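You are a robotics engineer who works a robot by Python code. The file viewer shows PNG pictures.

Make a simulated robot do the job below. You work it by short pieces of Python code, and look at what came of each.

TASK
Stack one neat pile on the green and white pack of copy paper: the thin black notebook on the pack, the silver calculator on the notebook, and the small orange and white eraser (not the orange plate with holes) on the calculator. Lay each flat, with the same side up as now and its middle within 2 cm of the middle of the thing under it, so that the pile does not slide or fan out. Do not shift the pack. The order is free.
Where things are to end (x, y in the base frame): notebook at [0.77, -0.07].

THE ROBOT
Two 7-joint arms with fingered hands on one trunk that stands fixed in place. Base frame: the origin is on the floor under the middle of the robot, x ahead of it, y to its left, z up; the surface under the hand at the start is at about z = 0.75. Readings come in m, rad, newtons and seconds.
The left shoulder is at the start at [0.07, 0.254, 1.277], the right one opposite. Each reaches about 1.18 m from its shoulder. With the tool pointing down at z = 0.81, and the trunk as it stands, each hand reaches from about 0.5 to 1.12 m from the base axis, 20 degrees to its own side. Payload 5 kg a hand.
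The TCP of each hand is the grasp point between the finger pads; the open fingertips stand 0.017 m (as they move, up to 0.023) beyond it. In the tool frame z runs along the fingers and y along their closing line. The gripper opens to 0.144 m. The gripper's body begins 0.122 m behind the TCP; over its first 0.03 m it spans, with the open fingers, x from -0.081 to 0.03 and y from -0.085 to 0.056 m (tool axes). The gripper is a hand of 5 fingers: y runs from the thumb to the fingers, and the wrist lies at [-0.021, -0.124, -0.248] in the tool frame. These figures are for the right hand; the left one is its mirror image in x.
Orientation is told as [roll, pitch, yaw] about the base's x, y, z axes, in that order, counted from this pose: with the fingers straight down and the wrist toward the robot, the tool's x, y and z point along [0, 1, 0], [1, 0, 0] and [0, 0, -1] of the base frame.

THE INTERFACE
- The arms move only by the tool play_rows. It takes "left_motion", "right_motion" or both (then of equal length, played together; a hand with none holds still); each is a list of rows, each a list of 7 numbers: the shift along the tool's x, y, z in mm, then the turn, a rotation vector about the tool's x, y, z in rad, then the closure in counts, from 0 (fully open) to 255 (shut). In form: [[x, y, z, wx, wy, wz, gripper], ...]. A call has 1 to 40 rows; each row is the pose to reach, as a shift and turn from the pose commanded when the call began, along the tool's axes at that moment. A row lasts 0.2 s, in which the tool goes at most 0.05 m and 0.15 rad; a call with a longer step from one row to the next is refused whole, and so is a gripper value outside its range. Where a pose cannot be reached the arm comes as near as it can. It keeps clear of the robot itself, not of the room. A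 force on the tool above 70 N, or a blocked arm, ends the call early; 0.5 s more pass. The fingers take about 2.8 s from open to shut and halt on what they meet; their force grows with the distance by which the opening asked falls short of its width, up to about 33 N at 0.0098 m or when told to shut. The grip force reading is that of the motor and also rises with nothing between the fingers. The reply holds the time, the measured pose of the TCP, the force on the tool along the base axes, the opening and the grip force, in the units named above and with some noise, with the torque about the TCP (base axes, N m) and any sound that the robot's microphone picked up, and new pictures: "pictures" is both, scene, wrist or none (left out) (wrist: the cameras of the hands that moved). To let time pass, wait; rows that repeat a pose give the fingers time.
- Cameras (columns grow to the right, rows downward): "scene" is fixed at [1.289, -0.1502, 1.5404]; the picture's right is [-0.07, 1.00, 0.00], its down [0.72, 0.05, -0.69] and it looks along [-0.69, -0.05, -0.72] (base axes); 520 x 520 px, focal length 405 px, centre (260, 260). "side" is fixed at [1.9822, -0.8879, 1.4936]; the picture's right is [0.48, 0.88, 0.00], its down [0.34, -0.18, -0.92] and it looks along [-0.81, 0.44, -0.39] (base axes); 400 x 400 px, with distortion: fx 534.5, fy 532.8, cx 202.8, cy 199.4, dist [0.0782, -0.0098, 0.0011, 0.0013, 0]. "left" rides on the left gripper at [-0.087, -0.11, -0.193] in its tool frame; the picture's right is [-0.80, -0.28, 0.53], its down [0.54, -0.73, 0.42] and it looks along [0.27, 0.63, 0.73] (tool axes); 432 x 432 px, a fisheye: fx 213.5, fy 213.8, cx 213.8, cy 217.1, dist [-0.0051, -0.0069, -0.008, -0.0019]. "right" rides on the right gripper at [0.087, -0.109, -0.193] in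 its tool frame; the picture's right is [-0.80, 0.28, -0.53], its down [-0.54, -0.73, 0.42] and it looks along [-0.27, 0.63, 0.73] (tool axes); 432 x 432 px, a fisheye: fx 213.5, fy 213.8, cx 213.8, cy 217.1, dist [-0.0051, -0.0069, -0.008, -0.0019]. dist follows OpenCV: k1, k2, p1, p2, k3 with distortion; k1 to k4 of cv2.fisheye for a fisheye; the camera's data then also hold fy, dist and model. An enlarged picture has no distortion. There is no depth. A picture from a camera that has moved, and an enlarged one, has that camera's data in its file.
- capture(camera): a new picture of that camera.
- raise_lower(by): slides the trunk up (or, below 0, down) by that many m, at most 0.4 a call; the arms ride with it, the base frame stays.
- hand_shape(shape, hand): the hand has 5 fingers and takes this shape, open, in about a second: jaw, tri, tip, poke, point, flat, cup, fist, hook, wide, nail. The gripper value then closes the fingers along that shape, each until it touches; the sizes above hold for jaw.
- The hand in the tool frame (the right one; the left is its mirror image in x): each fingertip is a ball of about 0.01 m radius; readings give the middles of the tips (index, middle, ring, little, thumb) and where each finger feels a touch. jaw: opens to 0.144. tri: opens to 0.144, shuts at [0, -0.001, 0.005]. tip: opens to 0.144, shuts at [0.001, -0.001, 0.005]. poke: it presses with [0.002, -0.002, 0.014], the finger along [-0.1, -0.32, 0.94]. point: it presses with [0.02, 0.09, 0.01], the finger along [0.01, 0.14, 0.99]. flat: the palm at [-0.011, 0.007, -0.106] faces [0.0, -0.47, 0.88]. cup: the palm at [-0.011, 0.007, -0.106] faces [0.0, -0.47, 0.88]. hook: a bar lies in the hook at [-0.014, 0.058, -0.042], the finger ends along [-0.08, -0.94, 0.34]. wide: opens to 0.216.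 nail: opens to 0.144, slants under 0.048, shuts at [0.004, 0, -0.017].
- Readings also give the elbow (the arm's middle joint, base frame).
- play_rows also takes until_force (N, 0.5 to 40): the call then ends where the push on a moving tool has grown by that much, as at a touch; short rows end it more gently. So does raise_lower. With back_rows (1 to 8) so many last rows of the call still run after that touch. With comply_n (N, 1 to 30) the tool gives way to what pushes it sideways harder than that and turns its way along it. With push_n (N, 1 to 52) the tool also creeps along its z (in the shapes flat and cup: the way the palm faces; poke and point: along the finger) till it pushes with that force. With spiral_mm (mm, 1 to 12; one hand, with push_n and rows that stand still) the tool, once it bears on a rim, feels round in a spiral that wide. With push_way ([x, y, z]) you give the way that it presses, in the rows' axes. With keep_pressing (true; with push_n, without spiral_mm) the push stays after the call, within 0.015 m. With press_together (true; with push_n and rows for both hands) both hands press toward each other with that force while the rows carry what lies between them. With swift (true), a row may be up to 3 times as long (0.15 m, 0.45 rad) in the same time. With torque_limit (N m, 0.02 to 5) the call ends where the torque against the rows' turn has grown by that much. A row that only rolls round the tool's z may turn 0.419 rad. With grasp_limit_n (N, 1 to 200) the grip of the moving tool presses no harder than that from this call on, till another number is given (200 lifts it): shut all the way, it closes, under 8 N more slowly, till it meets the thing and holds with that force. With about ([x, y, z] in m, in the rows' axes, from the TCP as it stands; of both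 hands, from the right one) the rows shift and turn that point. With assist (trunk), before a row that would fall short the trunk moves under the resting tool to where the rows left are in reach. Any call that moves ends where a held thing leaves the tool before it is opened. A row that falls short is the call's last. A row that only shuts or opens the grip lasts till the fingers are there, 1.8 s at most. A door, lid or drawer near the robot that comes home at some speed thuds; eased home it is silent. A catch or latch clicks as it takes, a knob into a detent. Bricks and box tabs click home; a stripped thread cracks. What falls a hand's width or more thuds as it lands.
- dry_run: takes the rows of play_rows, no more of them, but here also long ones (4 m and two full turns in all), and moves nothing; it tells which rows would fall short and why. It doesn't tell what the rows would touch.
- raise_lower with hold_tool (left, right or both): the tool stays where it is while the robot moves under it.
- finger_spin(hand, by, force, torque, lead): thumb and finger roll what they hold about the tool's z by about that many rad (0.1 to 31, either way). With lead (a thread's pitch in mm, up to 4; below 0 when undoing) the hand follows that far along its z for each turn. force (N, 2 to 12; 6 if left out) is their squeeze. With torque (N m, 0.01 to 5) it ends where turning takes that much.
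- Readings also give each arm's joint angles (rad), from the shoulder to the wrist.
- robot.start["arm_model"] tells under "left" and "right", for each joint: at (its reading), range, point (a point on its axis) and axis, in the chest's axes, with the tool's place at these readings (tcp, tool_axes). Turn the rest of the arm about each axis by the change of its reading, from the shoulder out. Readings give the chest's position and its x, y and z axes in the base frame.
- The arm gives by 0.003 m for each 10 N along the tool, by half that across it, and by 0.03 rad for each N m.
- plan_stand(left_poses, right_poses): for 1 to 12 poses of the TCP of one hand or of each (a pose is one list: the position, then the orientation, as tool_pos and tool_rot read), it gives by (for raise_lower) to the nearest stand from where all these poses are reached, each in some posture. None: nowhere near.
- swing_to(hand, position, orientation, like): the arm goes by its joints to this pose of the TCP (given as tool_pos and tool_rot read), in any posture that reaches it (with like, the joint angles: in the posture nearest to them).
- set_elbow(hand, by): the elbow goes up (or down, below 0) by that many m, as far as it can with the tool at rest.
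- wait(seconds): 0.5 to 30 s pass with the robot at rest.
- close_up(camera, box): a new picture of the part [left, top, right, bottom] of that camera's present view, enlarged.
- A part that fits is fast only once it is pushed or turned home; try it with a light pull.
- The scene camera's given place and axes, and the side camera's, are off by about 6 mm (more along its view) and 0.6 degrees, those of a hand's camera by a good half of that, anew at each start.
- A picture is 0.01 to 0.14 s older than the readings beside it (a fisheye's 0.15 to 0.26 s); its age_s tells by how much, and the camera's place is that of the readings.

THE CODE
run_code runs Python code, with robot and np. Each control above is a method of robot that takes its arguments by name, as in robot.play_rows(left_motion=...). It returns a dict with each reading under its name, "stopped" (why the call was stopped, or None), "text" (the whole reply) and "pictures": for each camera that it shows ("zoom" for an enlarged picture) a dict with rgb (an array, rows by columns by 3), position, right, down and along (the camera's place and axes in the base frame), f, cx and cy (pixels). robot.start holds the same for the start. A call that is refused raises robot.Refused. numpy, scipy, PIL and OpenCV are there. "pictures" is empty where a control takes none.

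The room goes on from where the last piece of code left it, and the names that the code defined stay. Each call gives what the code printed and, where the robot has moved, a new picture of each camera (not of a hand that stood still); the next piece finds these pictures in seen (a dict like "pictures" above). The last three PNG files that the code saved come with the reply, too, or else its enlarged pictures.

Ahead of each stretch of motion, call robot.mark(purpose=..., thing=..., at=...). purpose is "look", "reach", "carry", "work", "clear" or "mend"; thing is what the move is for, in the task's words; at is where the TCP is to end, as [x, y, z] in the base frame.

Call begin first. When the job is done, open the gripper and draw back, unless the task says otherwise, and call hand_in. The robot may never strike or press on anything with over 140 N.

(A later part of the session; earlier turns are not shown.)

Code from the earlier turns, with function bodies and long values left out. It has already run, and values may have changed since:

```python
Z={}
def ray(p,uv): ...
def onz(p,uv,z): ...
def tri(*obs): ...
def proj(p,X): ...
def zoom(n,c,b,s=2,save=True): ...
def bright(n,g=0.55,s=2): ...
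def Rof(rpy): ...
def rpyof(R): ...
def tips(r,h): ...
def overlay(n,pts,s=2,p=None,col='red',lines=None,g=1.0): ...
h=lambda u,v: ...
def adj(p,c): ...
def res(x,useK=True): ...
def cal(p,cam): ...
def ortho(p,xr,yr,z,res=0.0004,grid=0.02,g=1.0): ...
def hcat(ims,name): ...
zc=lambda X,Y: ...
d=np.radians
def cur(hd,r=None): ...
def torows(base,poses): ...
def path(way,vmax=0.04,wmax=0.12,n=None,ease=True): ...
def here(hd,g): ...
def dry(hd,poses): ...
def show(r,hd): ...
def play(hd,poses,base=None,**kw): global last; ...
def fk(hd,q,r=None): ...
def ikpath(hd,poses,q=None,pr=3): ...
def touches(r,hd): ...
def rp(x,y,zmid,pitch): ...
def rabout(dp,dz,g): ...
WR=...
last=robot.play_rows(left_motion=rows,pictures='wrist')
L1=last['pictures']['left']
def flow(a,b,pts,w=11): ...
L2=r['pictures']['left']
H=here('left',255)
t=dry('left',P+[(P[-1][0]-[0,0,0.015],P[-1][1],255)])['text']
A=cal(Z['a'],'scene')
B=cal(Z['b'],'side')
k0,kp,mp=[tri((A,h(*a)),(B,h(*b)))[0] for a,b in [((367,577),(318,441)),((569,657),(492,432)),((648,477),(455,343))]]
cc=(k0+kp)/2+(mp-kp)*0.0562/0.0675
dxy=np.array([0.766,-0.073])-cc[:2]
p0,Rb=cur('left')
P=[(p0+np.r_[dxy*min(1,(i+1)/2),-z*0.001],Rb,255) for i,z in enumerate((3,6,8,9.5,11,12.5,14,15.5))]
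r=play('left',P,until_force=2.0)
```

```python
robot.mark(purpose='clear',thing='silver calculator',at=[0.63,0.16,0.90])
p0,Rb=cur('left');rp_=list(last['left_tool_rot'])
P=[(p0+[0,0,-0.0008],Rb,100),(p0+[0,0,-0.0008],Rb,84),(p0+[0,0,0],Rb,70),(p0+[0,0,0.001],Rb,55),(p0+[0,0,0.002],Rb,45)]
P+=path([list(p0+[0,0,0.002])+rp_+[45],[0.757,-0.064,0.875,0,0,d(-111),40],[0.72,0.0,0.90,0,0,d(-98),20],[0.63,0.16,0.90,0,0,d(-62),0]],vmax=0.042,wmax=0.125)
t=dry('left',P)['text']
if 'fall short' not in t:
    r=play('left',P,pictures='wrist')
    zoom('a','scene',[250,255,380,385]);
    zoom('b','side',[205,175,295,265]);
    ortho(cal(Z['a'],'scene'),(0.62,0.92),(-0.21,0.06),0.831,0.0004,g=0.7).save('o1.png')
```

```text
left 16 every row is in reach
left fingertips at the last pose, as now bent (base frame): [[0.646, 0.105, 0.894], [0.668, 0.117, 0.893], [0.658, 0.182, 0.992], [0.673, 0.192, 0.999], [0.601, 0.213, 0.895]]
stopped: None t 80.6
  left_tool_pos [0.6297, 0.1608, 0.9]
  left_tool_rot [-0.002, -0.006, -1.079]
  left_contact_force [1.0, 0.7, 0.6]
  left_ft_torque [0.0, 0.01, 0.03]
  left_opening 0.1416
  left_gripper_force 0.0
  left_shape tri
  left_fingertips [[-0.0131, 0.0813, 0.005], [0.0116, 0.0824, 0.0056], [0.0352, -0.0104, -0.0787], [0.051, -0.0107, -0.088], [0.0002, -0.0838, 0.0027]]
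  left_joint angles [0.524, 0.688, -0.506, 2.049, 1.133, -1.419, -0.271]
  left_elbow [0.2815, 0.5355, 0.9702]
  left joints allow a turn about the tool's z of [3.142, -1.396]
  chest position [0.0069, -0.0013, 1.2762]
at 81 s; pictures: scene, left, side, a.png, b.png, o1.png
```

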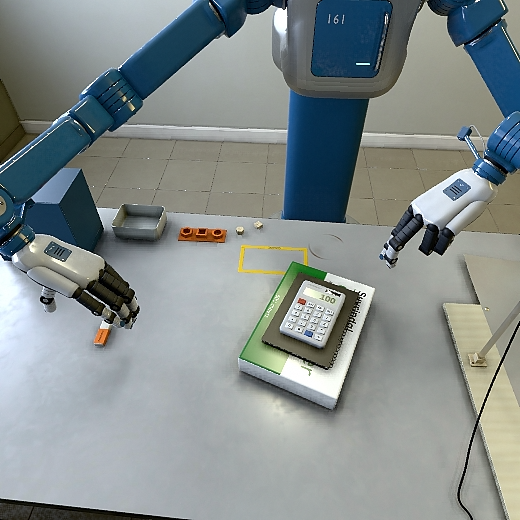

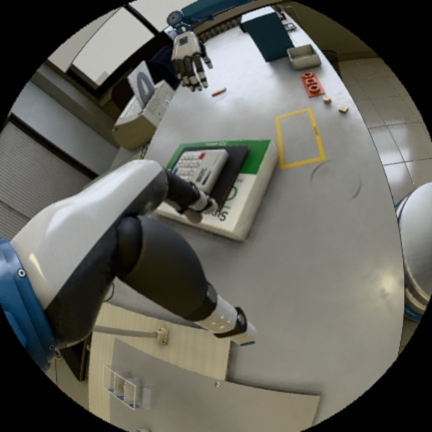

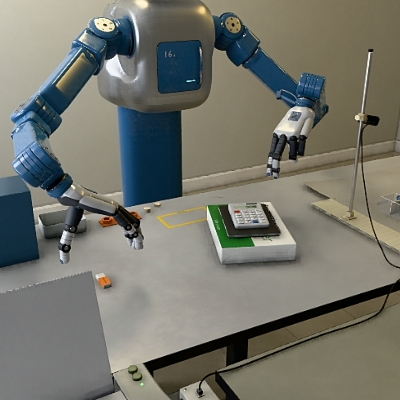

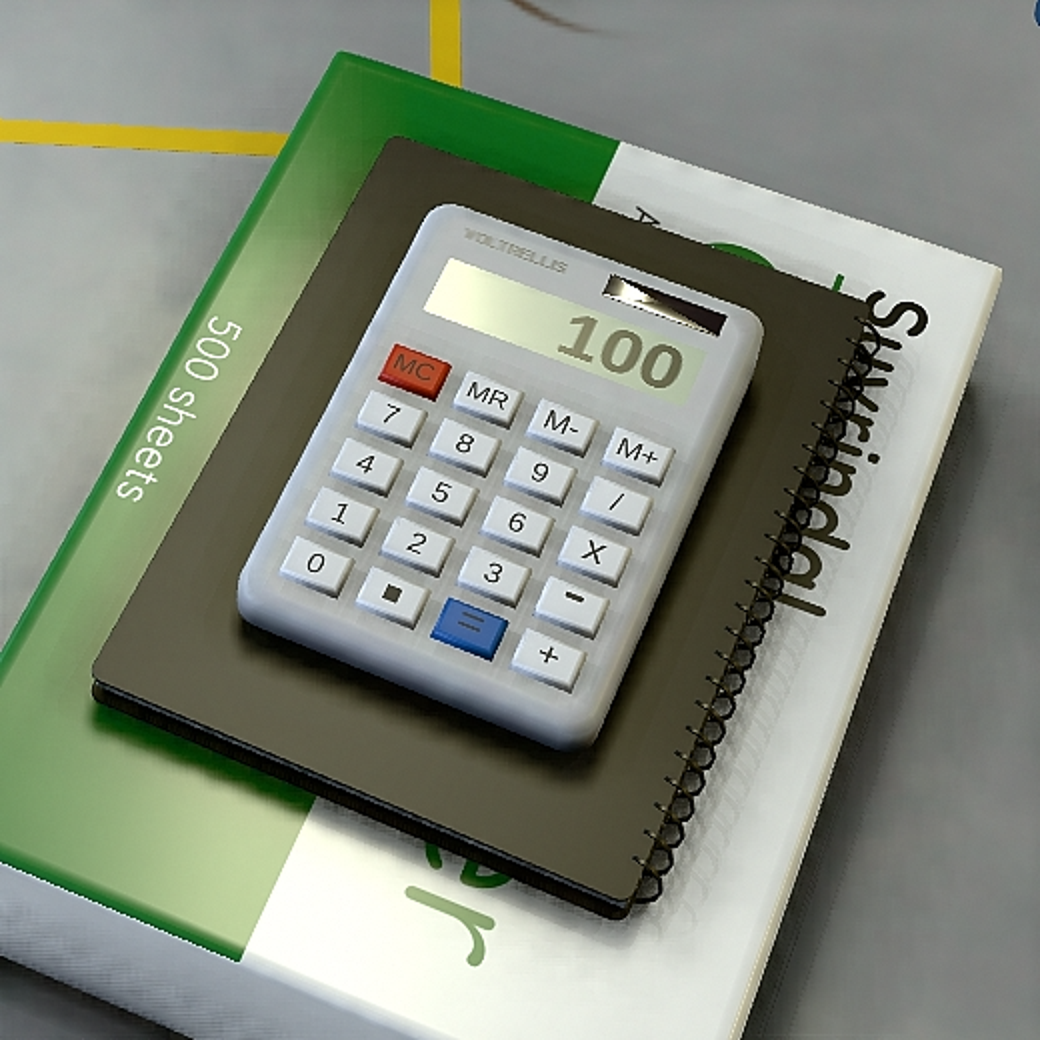

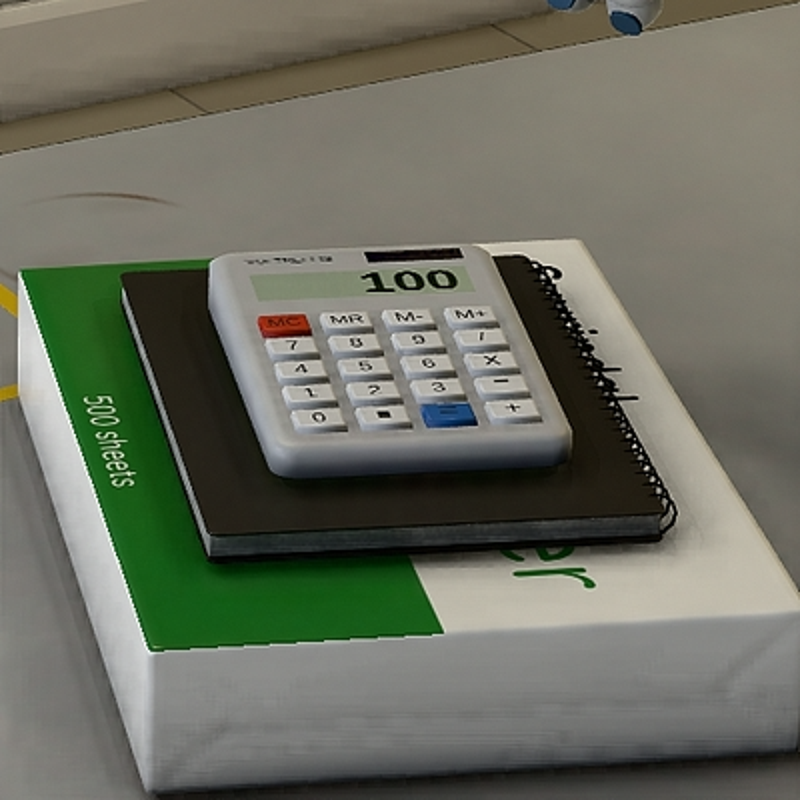

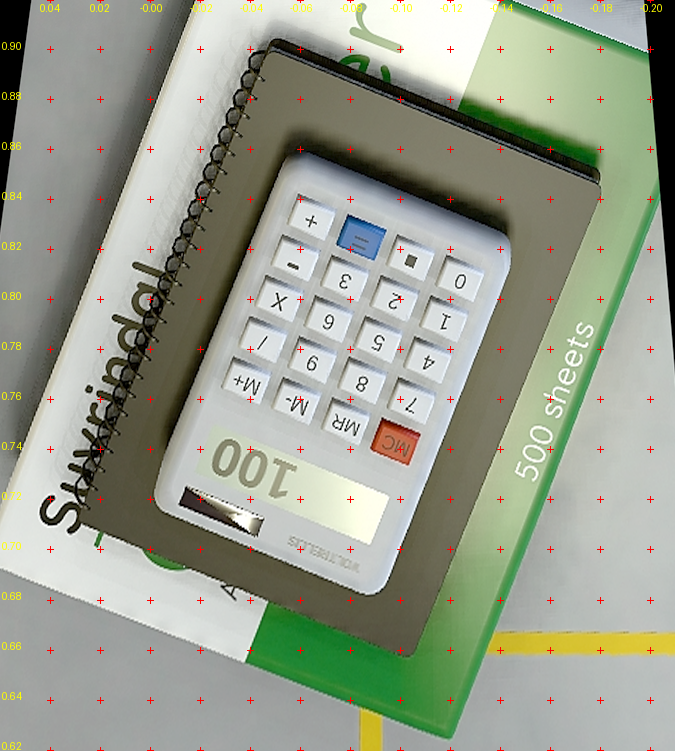

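```python
A=cal(Z['a'],'scene');B=cal(Z['b'],'side')
k0,kp,mp,mc=[tri((A,h(*a)),(B,h(*b)))[0] for a,b in [((315,563),(319,417)),((548,656),(513,408)),((637,454),(471,314)),((414,369),(284,322))]]
CC=(k0+kp)/2+((mp+mc)-(kp+k0))/2*0.0562/0.0675
print(k0,kp,mp,mc,'centre',CC,'ang',np.degrees(np.arctan2(*((kp+k0)-(mp+mc))[[1,0]])))
hcat([ortho(WR,(0.75,0.86),(-0.59,-0.49),0.7625,0.0002,0.01)],'o2.png')
robot.mark(purpose='reach',thing='small orange and white eraser',at=[0.8065,-0.542,0.755])
last=robot.hand_shape(shape='nail',hand='right'); show(last,'right')
p0,Rb=cur('right');Rg=Rof([d(-9),0,d(90)])
n=11
P=[(p0+(np.array([0.8065,-0.542,0.795])-p0)*(lambda a:a*a*(3-2*a))((i+1)/n),Rg,195) for i in range(n)]
r=play('right',P,pictures='wrist');print(tips(last,'right'))
zoom('c','side',[60,225,140,305]);bright('c',0.7)
```

```text
[ 0.8073 -0.1241  0.8302] [ 0.8312 -0.0643  0.8296] [ 0.7691 -0.039   0.8336] [ 0.7447 -0.0985  0.8339] centre [ 0.7674 -0.073   0.8331] ang -22.211896068278538
stopped: None t 81.5
  right_tool_pos [0.8078, -0.5432, 0.8408]
  right_tool_rot [-0.152, 0.0, 1.571]
  right_contact_force [-0.7, 0.5, -0.3]
  right_ft_torque [0.01, 0.0, 0.02]
  right_opening 0.1306
  right_gripper_force 0.1
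  right_shape nail
  right_fingertips [[0.0004, 0.0821, 0.0042], [-0.0128, -0.0046, -0.0651], [-0.0358, -0.0098, -0.0752], [-0.0523, -0.0111, -0.0813], [0.0, -0.0815, 0.003]]
  right_joint angles [0.922, 0.789, -0.586, 0.88, 1.588, -1.581, -1.754]
  right_elbow [0.3591, -0.5698, 1.0918]
  chest position [0.0071, -0.0016, 1.2762]
stopped: None t 85.0
  right_tool_pos [0.8062, -0.5406, 0.797]
  right_tool_rot [-0.157, -0.002, 1.573]
  right_contact_force [0.2, 0.1, -1.0]
  right_ft_torque [-0.01, -0.02, -0.03]
  right_opening 0.0339
  right_gripper_force 0.0
  right_shape nail
  right_fingertips [[0.0034, 0.027, -0.0153], [-0.0128, -0.0055, -0.0663], [-0.0345, -0.0092, -0.0799], [-0.0506, -0.0114, -0.0879], [0.003, -0.0283, -0.0183]]
  right_joint angles [0.883, 0.763, -0.581, 0.833, 1.576, -1.539, -1.813]
  right_elbow [0.3602, -0.5616, 1.078]
  right joints allow a turn about the tool's z of [5.061, -1.222]
  chest position [0.0072, -0.0014, 1.2762]
[[ 0.8004 -0.5136  0.8116]
 [ 0.8085 -0.5462  0.8645]
 [ 0.8278 -0.5499  0.8813]
 [ 0.8425 -0.5521  0.8917]
 [ 0.8004 -0.5689  0.8145]]
at 85 s; pictures: scene, right, side, o2.png, c.png
```

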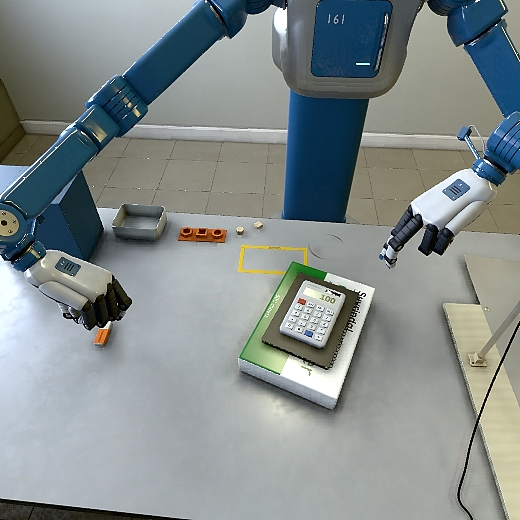

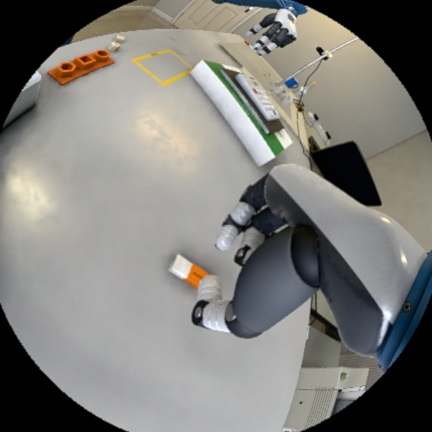

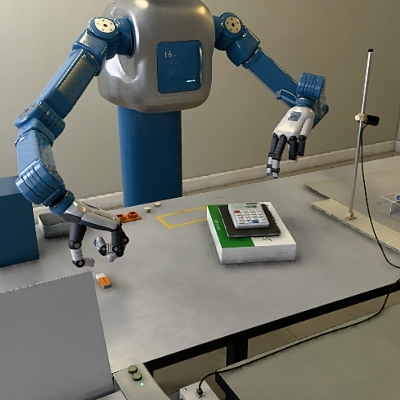

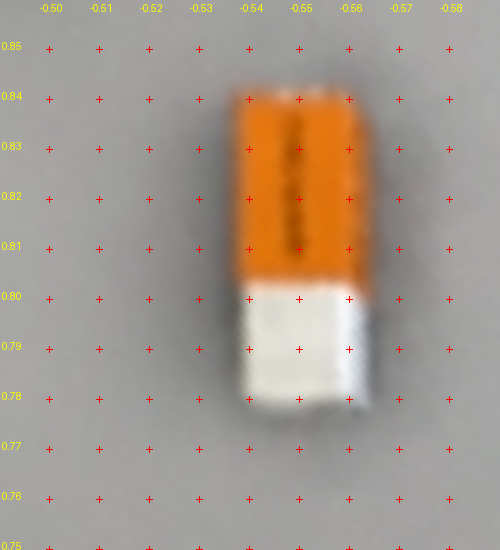

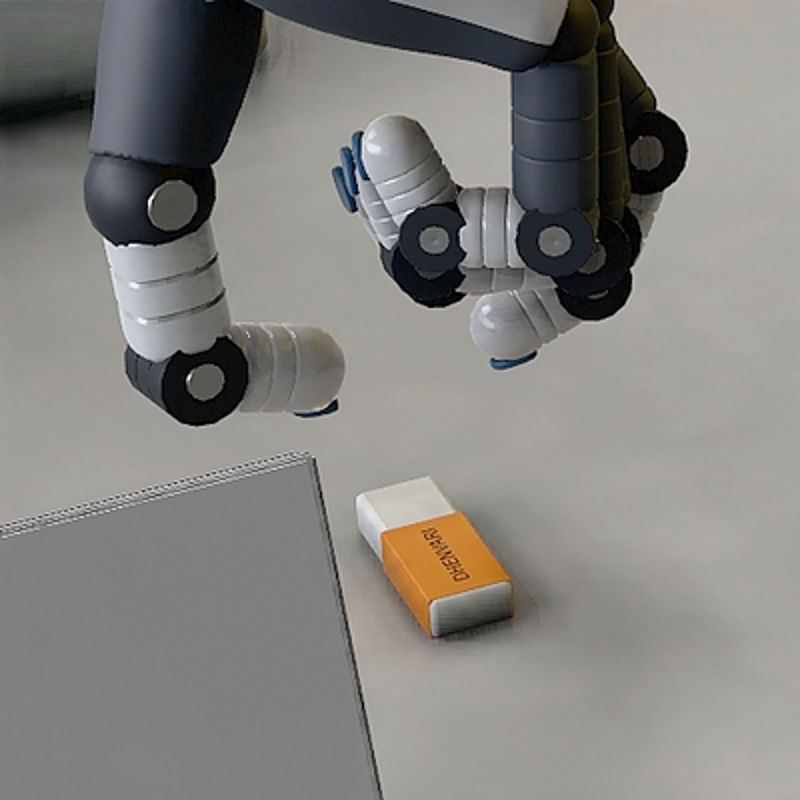

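```python
T=tips(last,'right')[[0,4]]
ER=lambda c:[[c[0]+a*0.03,c[1]+b*0.011,0.7625] for a,b in((-1,-1),(-1,1),(1,1),(1,-1),(-1,-1))]
overlay('c',T,s=2,p=cal(Z['c'],'side'),lines=[ER((0.8065,-0.542))],g=0.7)
zoom('a','scene',[55,270,145,360],save=False);overlay('a',T,s=2,p=cal(Z['a'],'scene'),lines=[ER((0.8065,-0.542))],g=0.7)
zoom('hr','right',[155,215,265,325],save=False);overlay('hr',T,s=2,lines=[ER((0.8065,-0.542))])
```

```text
at 85 s; pictures: c.png, a.png, hr.png
```

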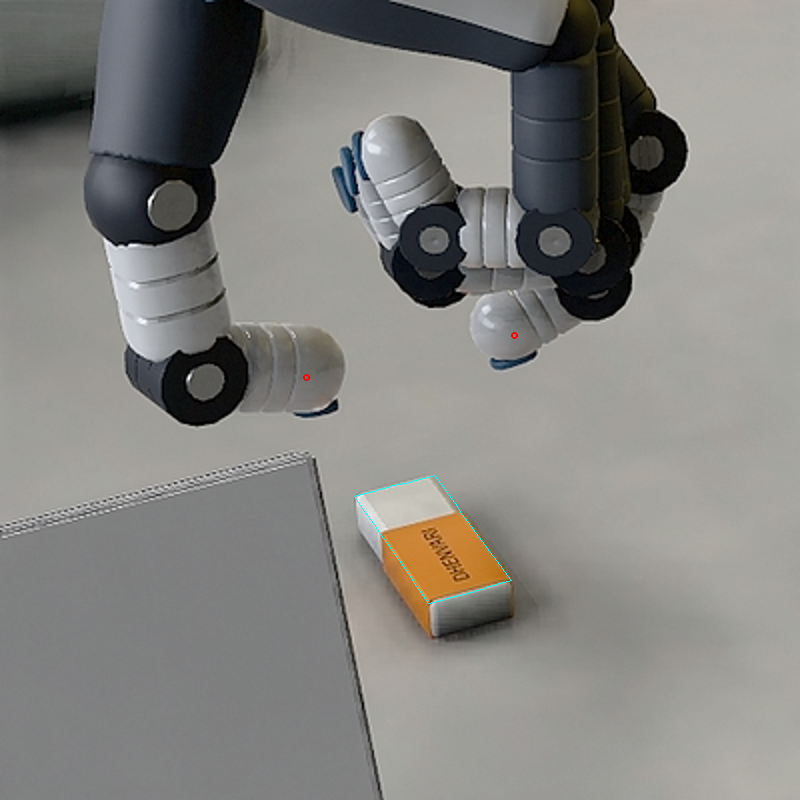

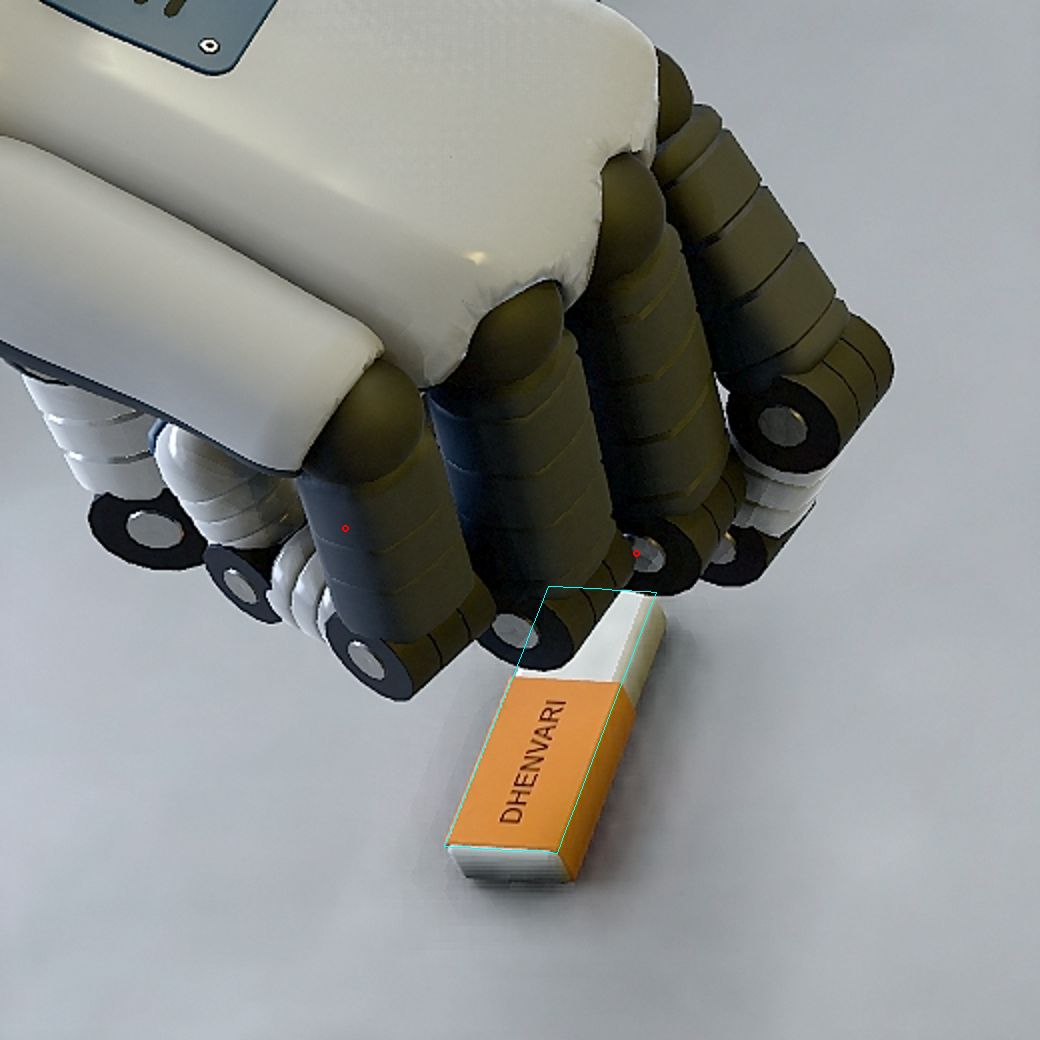

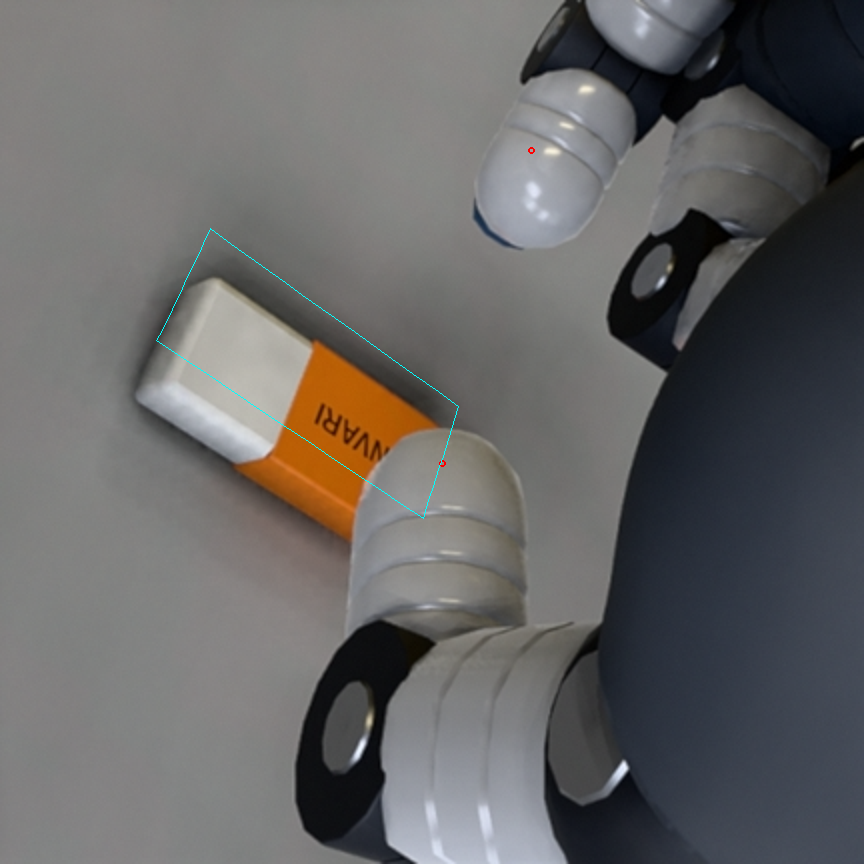

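```python
robot.mark(purpose='reach',thing='small orange and white eraser',at=[0.812,-0.541,0.746])
p0,Rb=cur('right')
zs=list(np.arange(0.792,0.754,-0.005))+[0.753,0.750,0.748,0.746,0.744,0.742,0.740]
P=[(np.r_[p0[:2]+(np.array([0.8123,-0.5408])-p0[:2])*min(1,(i+1)/4),z],Rg,195) for i,z in enumerate(zs)]
r=play('right',P,until_force=2.5,pictures='wrist')
print(tips(last,'right'));print(touches(last,'right'))
zoom('c','side',[65,240,135,310]);bright('c',0.7)
zoom('hr','right',[165,220,255,310])
```

```text
stopped: stopped in row 14 (right hand): the force on the tool changed by as much as was asked; the commanded pose now lies on the row's line, as far along as the tool got t 88.3
  right_tool_pos [0.8115, -0.5417, 0.7458]
  right_tool_rot [-0.157, -0.002, 1.573]
  right_contact_force [-0.3, -0.9, 1.5]
  right_ft_torque [0.04, -0.02, -0.01]
  right_opening 0.0343
  right_gripper_force 0.0
  right_shape nail
  right_fingertips [[0.0034, 0.027, -0.0153], [-0.0128, -0.0055, -0.0663], [-0.0345, -0.0092, -0.0799], [-0.0506, -0.0114, -0.0879], [0.003, -0.0283, -0.0183]]
  right_touch [[0.0074, 0.0221, -0.0048], None, None, None, None]
  right_joint angles [0.897, 0.695, -0.586, 0.677, 1.545, -1.503, -1.923]
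  right_elbow [0.3784, -0.5387, 1.0673]
  right joints allow a turn about the tool's z of [4.538, -0.349]
  chest position [0.0072, -0.0014, 1.2761]
[[ 0.8057 -0.5147  0.7604]
 [ 0.8138 -0.5473  0.8133]
 [ 0.8331 -0.551   0.8301]
 [ 0.8478 -0.5532  0.8405]
 [ 0.8057 -0.57    0.7633]]
[array([ 0.8034, -0.5196,  0.7494]), None, None, None, None]
at 88 s; pictures: scene, right, side, c.png, hr.png
```

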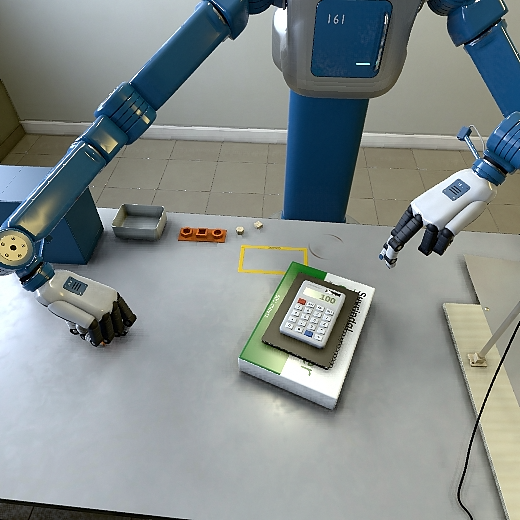

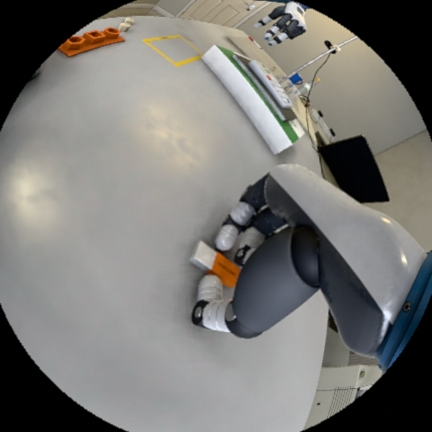

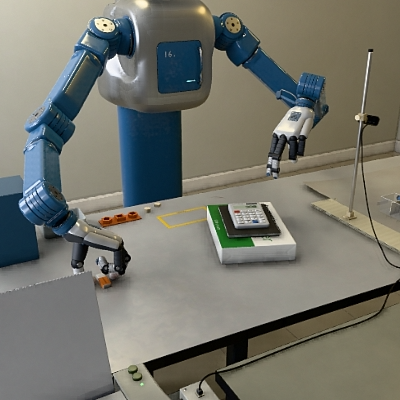

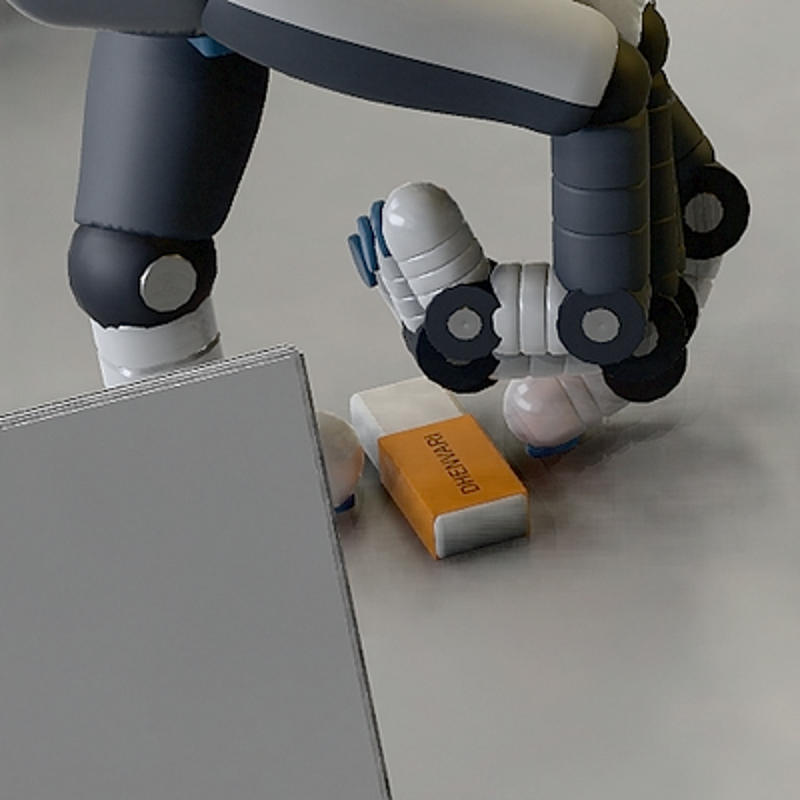

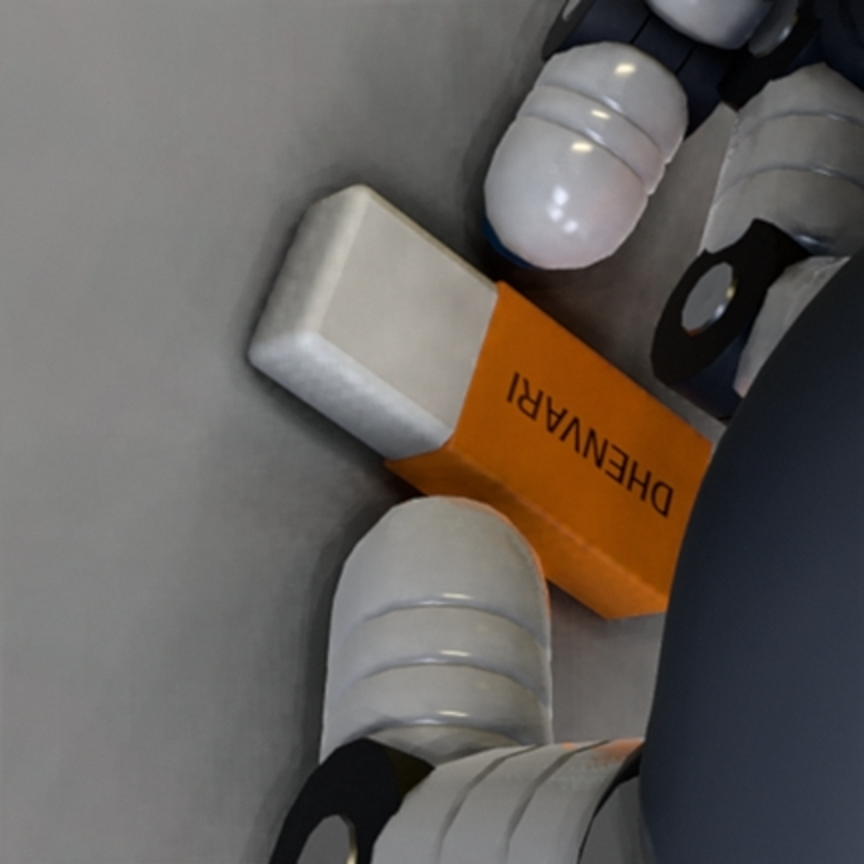

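```python
rows=[[0,0,0,-0.02,0,0,255],[0,0,0,-0.02,0,0,255],[0,0,0,-0.02,0,0,255]]
last=robot.play_rows(right_motion=rows,about=[0.005,0.022,-0.005],grasp_limit_n=5,push_n=3,pictures='wrist');show(last,'right')
E0=last['pictures']['right']
print(tips(last,'right'));print(touches(last,'right'))
zoom('c','side',[65,240,135,310]);bright('c',0.7)
zoom('hr','right',[165,220,255,310])
```

```text
stopped: None t 89.4
  right_tool_pos [0.8118, -0.5416, 0.7463]
  right_tool_rot [-0.155, -0.018, 1.572]
  right_contact_force [-0.1, -0.5, 0.2]
  right_mean force [-0.15, -0.07, 0.84]
  right_ft_torque [0.0, 0.05, 0.01]
  right_opening 0.0178
  right_gripper_force 5.0
  right_shape nail
  right_fingertips [[0.0037, 0.018, -0.0149], [-0.0132, -0.005, -0.0688], [-0.0345, -0.0092, -0.0799], [-0.0506, -0.0114, -0.0879], [0.0035, -0.0213, -0.0173]]
  right_touch [[0.004, 0.0093, -0.0154], None, None, None, [0.0028, -0.0131, -0.0162]]
  right_joint angles [0.908, 0.688, -0.583, 0.648, 1.55, -1.513, -1.939]
  right_elbow [0.3832, -0.5329, 1.0689]
  right joints allow a turn about the tool's z of [4.538, -0.175]
  chest position [0.007, -0.0012, 1.2762]
[[ 0.8058 -0.5239  0.7608]
 [ 0.8142 -0.5479  0.8162]
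 [ 0.8336 -0.5523  0.8304]
 [ 0.8482 -0.5547  0.8407]
 [ 0.8057 -0.5632  0.7625]]
[array([ 0.8055, -0.5326,  0.7611]), None, None, None, array([ 0.8065, -0.555 ,  0.7616])]
at 89 s; pictures: scene, right, side, c.png, hr.png
```

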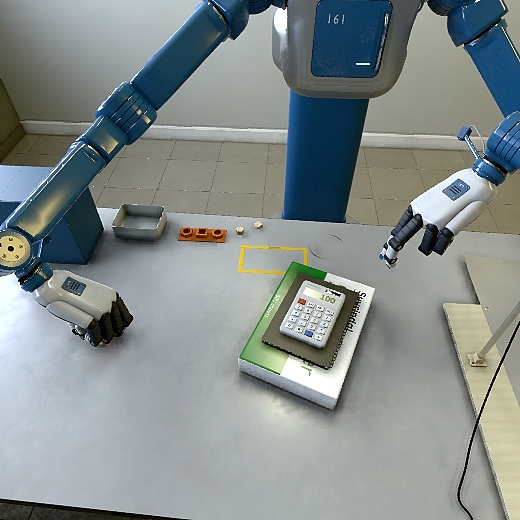

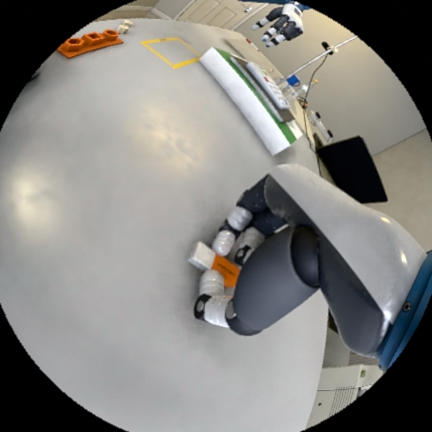

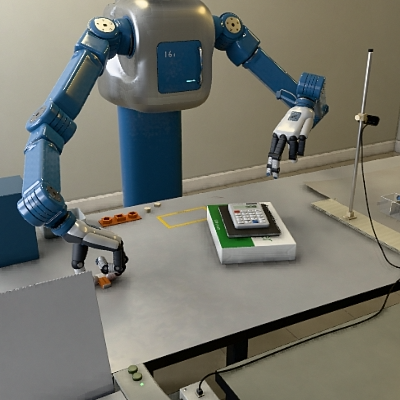

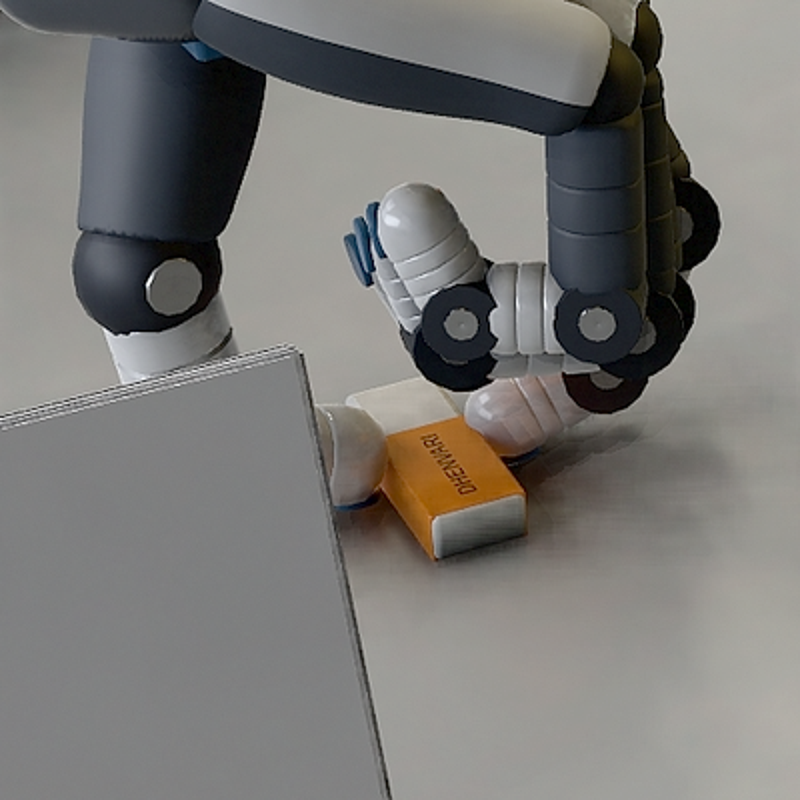

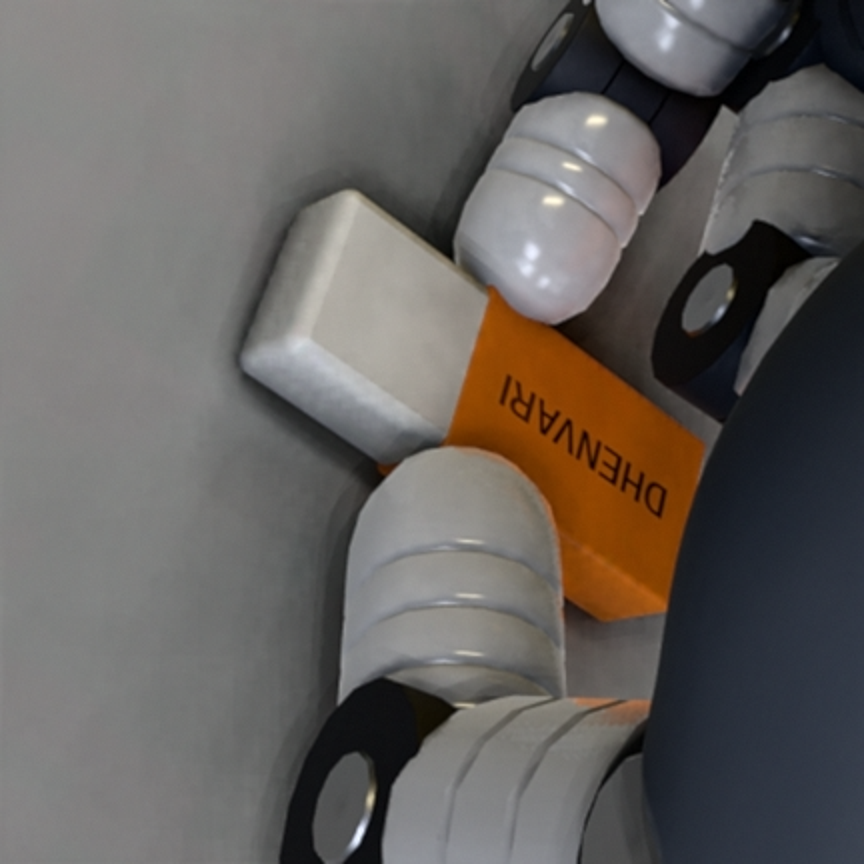

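```python
robot.mark(purpose='carry',thing='small orange and white eraser',at=[0.772,-0.073,0.831])
p0,Rb=cur('right')
P=[(p0+[0,0,z*0.001],Rb,255) for z in (3,8,14,20,24,26)]
r=play('right',P,pictures='wrist');E1=r['pictures']['right']
print(tips(last,'right'));print(touches(last,'right'))
EP=[(200,254),(222,268),(210,264),(222,243),(212,285)]
print(flow(E0,E1,EP,w=7))
zoom('c','side',[65,235,135,305]);bright('c',0.7)
zoom('hr','right',[165,220,255,310])
```

```text
stopped: None t 91.0
  right_tool_pos [0.8136, -0.5393, 0.7706]
  right_tool_rot [-0.155, -0.018, 1.572]
  right_contact_force [-0.9, -0.1, -0.2]
  right_ft_torque [0.0, -0.02, 0.02]
  right_opening 0.0161
  right_gripper_force 4.8
  right_shape nail
  right_fingertips [[0.0039, 0.0161, -0.0158], [-0.012, -0.0032, -0.0811], [-0.0363, -0.0077, -0.0907], [-0.0521, -0.009, -0.0981], [0.0035, -0.0219, -0.0181]]
  right_touch [[0.0039, 0.0089, -0.0167], None, None, None, [0.0035, -0.0134, -0.0158]]
  right_joint angles [0.906, 0.71, -0.572, 0.712, 1.552, -1.536, -1.888]
  right_elbow [0.3775, -0.5468, 1.0714]
  right joints allow a turn about the tool's z of [4.712, -0.349]
  chest position [0.0073, -0.0014, 1.2762]
[[ 0.8073 -0.5235  0.7859]
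 [ 0.8129 -0.544   0.8525]
 [ 0.8355 -0.5487  0.8657]
 [ 0.8499 -0.5501  0.8754]
 [ 0.8074 -0.5615  0.7875]]
[array([ 0.8072, -0.5307,  0.7867]), None, None, None, array([ 0.8077, -0.553 ,  0.7854])]
[(-0.5, 0.125, 0.9), (0.625, 0.375, 0.95), (-0.25, 0.625, 0.97), (0.375, 1.125, 0.87), (-0.125, -0.375, 0.87)]
at 91 s; pictures: scene, right, side, c.png, hr.png
```

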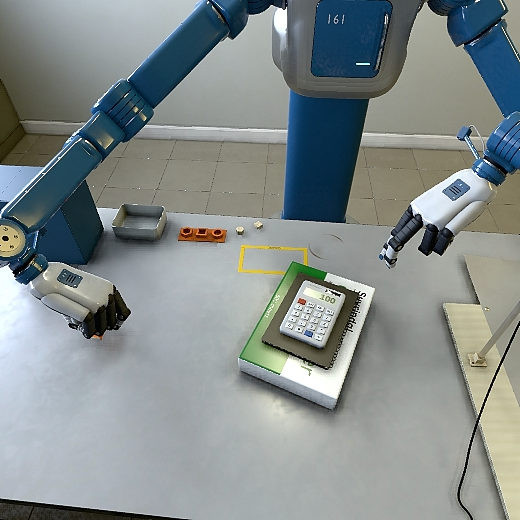

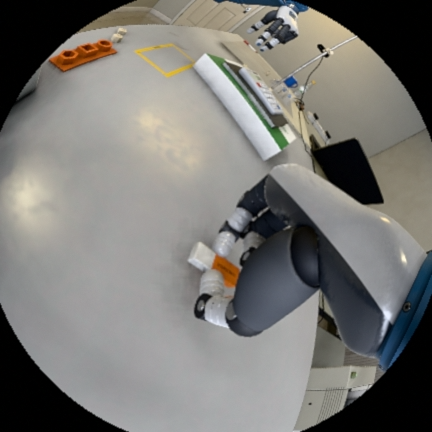

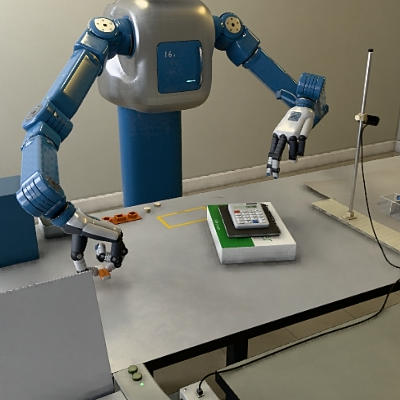

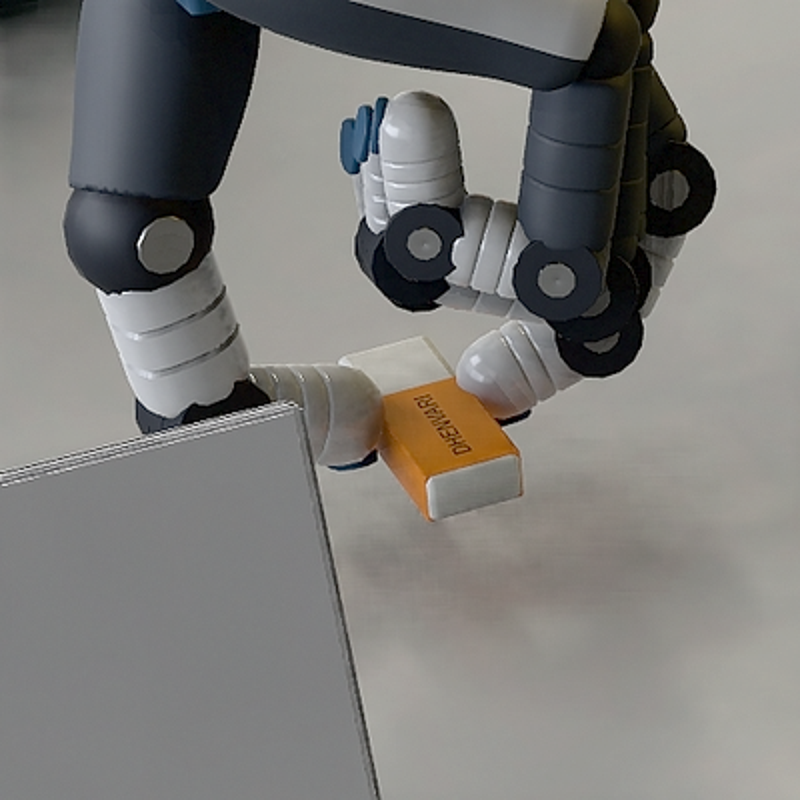

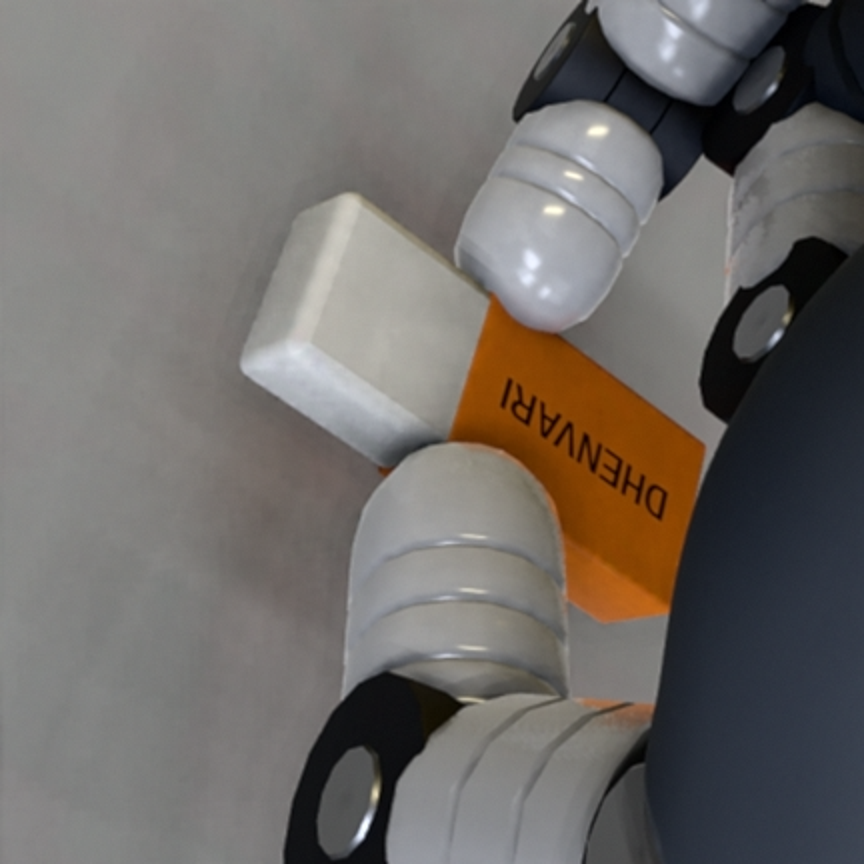

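```python
H=here('right',255)
Rf=[d(-5.7),-0.018,d(67.8)]
off=Rof(Rf)@np.array([0.0035,-0.002,-0.011])
tx,ty=np.array([0.7685,-0.0735])-off[:2];print(tx,ty)
P=path([H,[0.811,-0.50,0.815,d(-9),-0.018,d(88),255],[0.80,-0.36,0.853,d(-8),-0.018,d(82),255],[0.777,-0.12,0.855,d(-6),-0.018,d(70),255],[tx,ty,0.839]+Rf+[255]],vmax=0.035)
t=dry('right',P)['text']
if 'fall short' not in t:
    r=play('right',P,pictures='wrist');E2=r['pictures']['right']
    print(tips(last,'right'));print(touches(last,'right'))
    print(flow(E1,E2,EP,w=7))
    zoom('b','side',[215,180,281,246]);bright('b',0.7)
    zoom('hr','right',[165,220,255,310])
    zoom('a','scene',[265,265,355,355]);
```

```text
0.7735636876020316 -0.07320064730095381
right 17 every row is in reach
right fingertips at the last pose, as now bent (base frame): [[0.772, -0.056, 0.855], [0.772, -0.08, 0.921], [0.792, -0.093, 0.934], [0.805, -0.1, 0.942], [0.758, -0.093, 0.857]]
stopped: None t 95.4
  right_tool_pos [0.771, -0.0734, 0.8394]
  right_tool_rot [-0.105, -0.016, 1.19]
  right_contact_force [0.0, -0.9, 0.0]
  right_ft_torque [0.01, 0.01, 0.01]
  right_opening 0.0161
  right_gripper_force 5.2
  right_shape nail
  right_fingertips [[0.0039, 0.0161, -0.0158], [-0.012, -0.0032, -0.0811], [-0.0363, -0.0077, -0.0907], [-0.0521, -0.009, -0.0981], [0.0035, -0.0219, -0.0181]]
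  right_touch [[0.0036, 0.0097, -0.0151], None, None, None, [0.0028, -0.0129, -0.0158]]
  right_joint angles [0.752, 0.48, -0.756, 1.621, 1.058, -1.236, -0.506]
  right_elbow [0.3781, -0.4471, 0.9838]
  right joints allow a turn about the tool's z of [2.443, -2.618]
  chest position [0.0067, 0.0004, 1.2767]
[[ 0.7718 -0.0566  0.855 ]
 [ 0.7725 -0.0789  0.9212]
 [ 0.7923 -0.0918  0.9333]
 [ 0.8056 -0.0987  0.9423]
 [ 0.7578 -0.092   0.8567]]
[array([ 0.7697, -0.0627,  0.8542]), None, None, None, array([ 0.762 , -0.084 ,  0.8546])]
[(-0.5, -0.75, 0.84), (-0.5, -0.25, 0.96), (0.25, -0.375, 0.98), (0.0, 1.625, 0.79), (0.0, 0.0, 0.86)]
at 95 s; pictures: scene, right, side, b.png, hr.png, a.png
```

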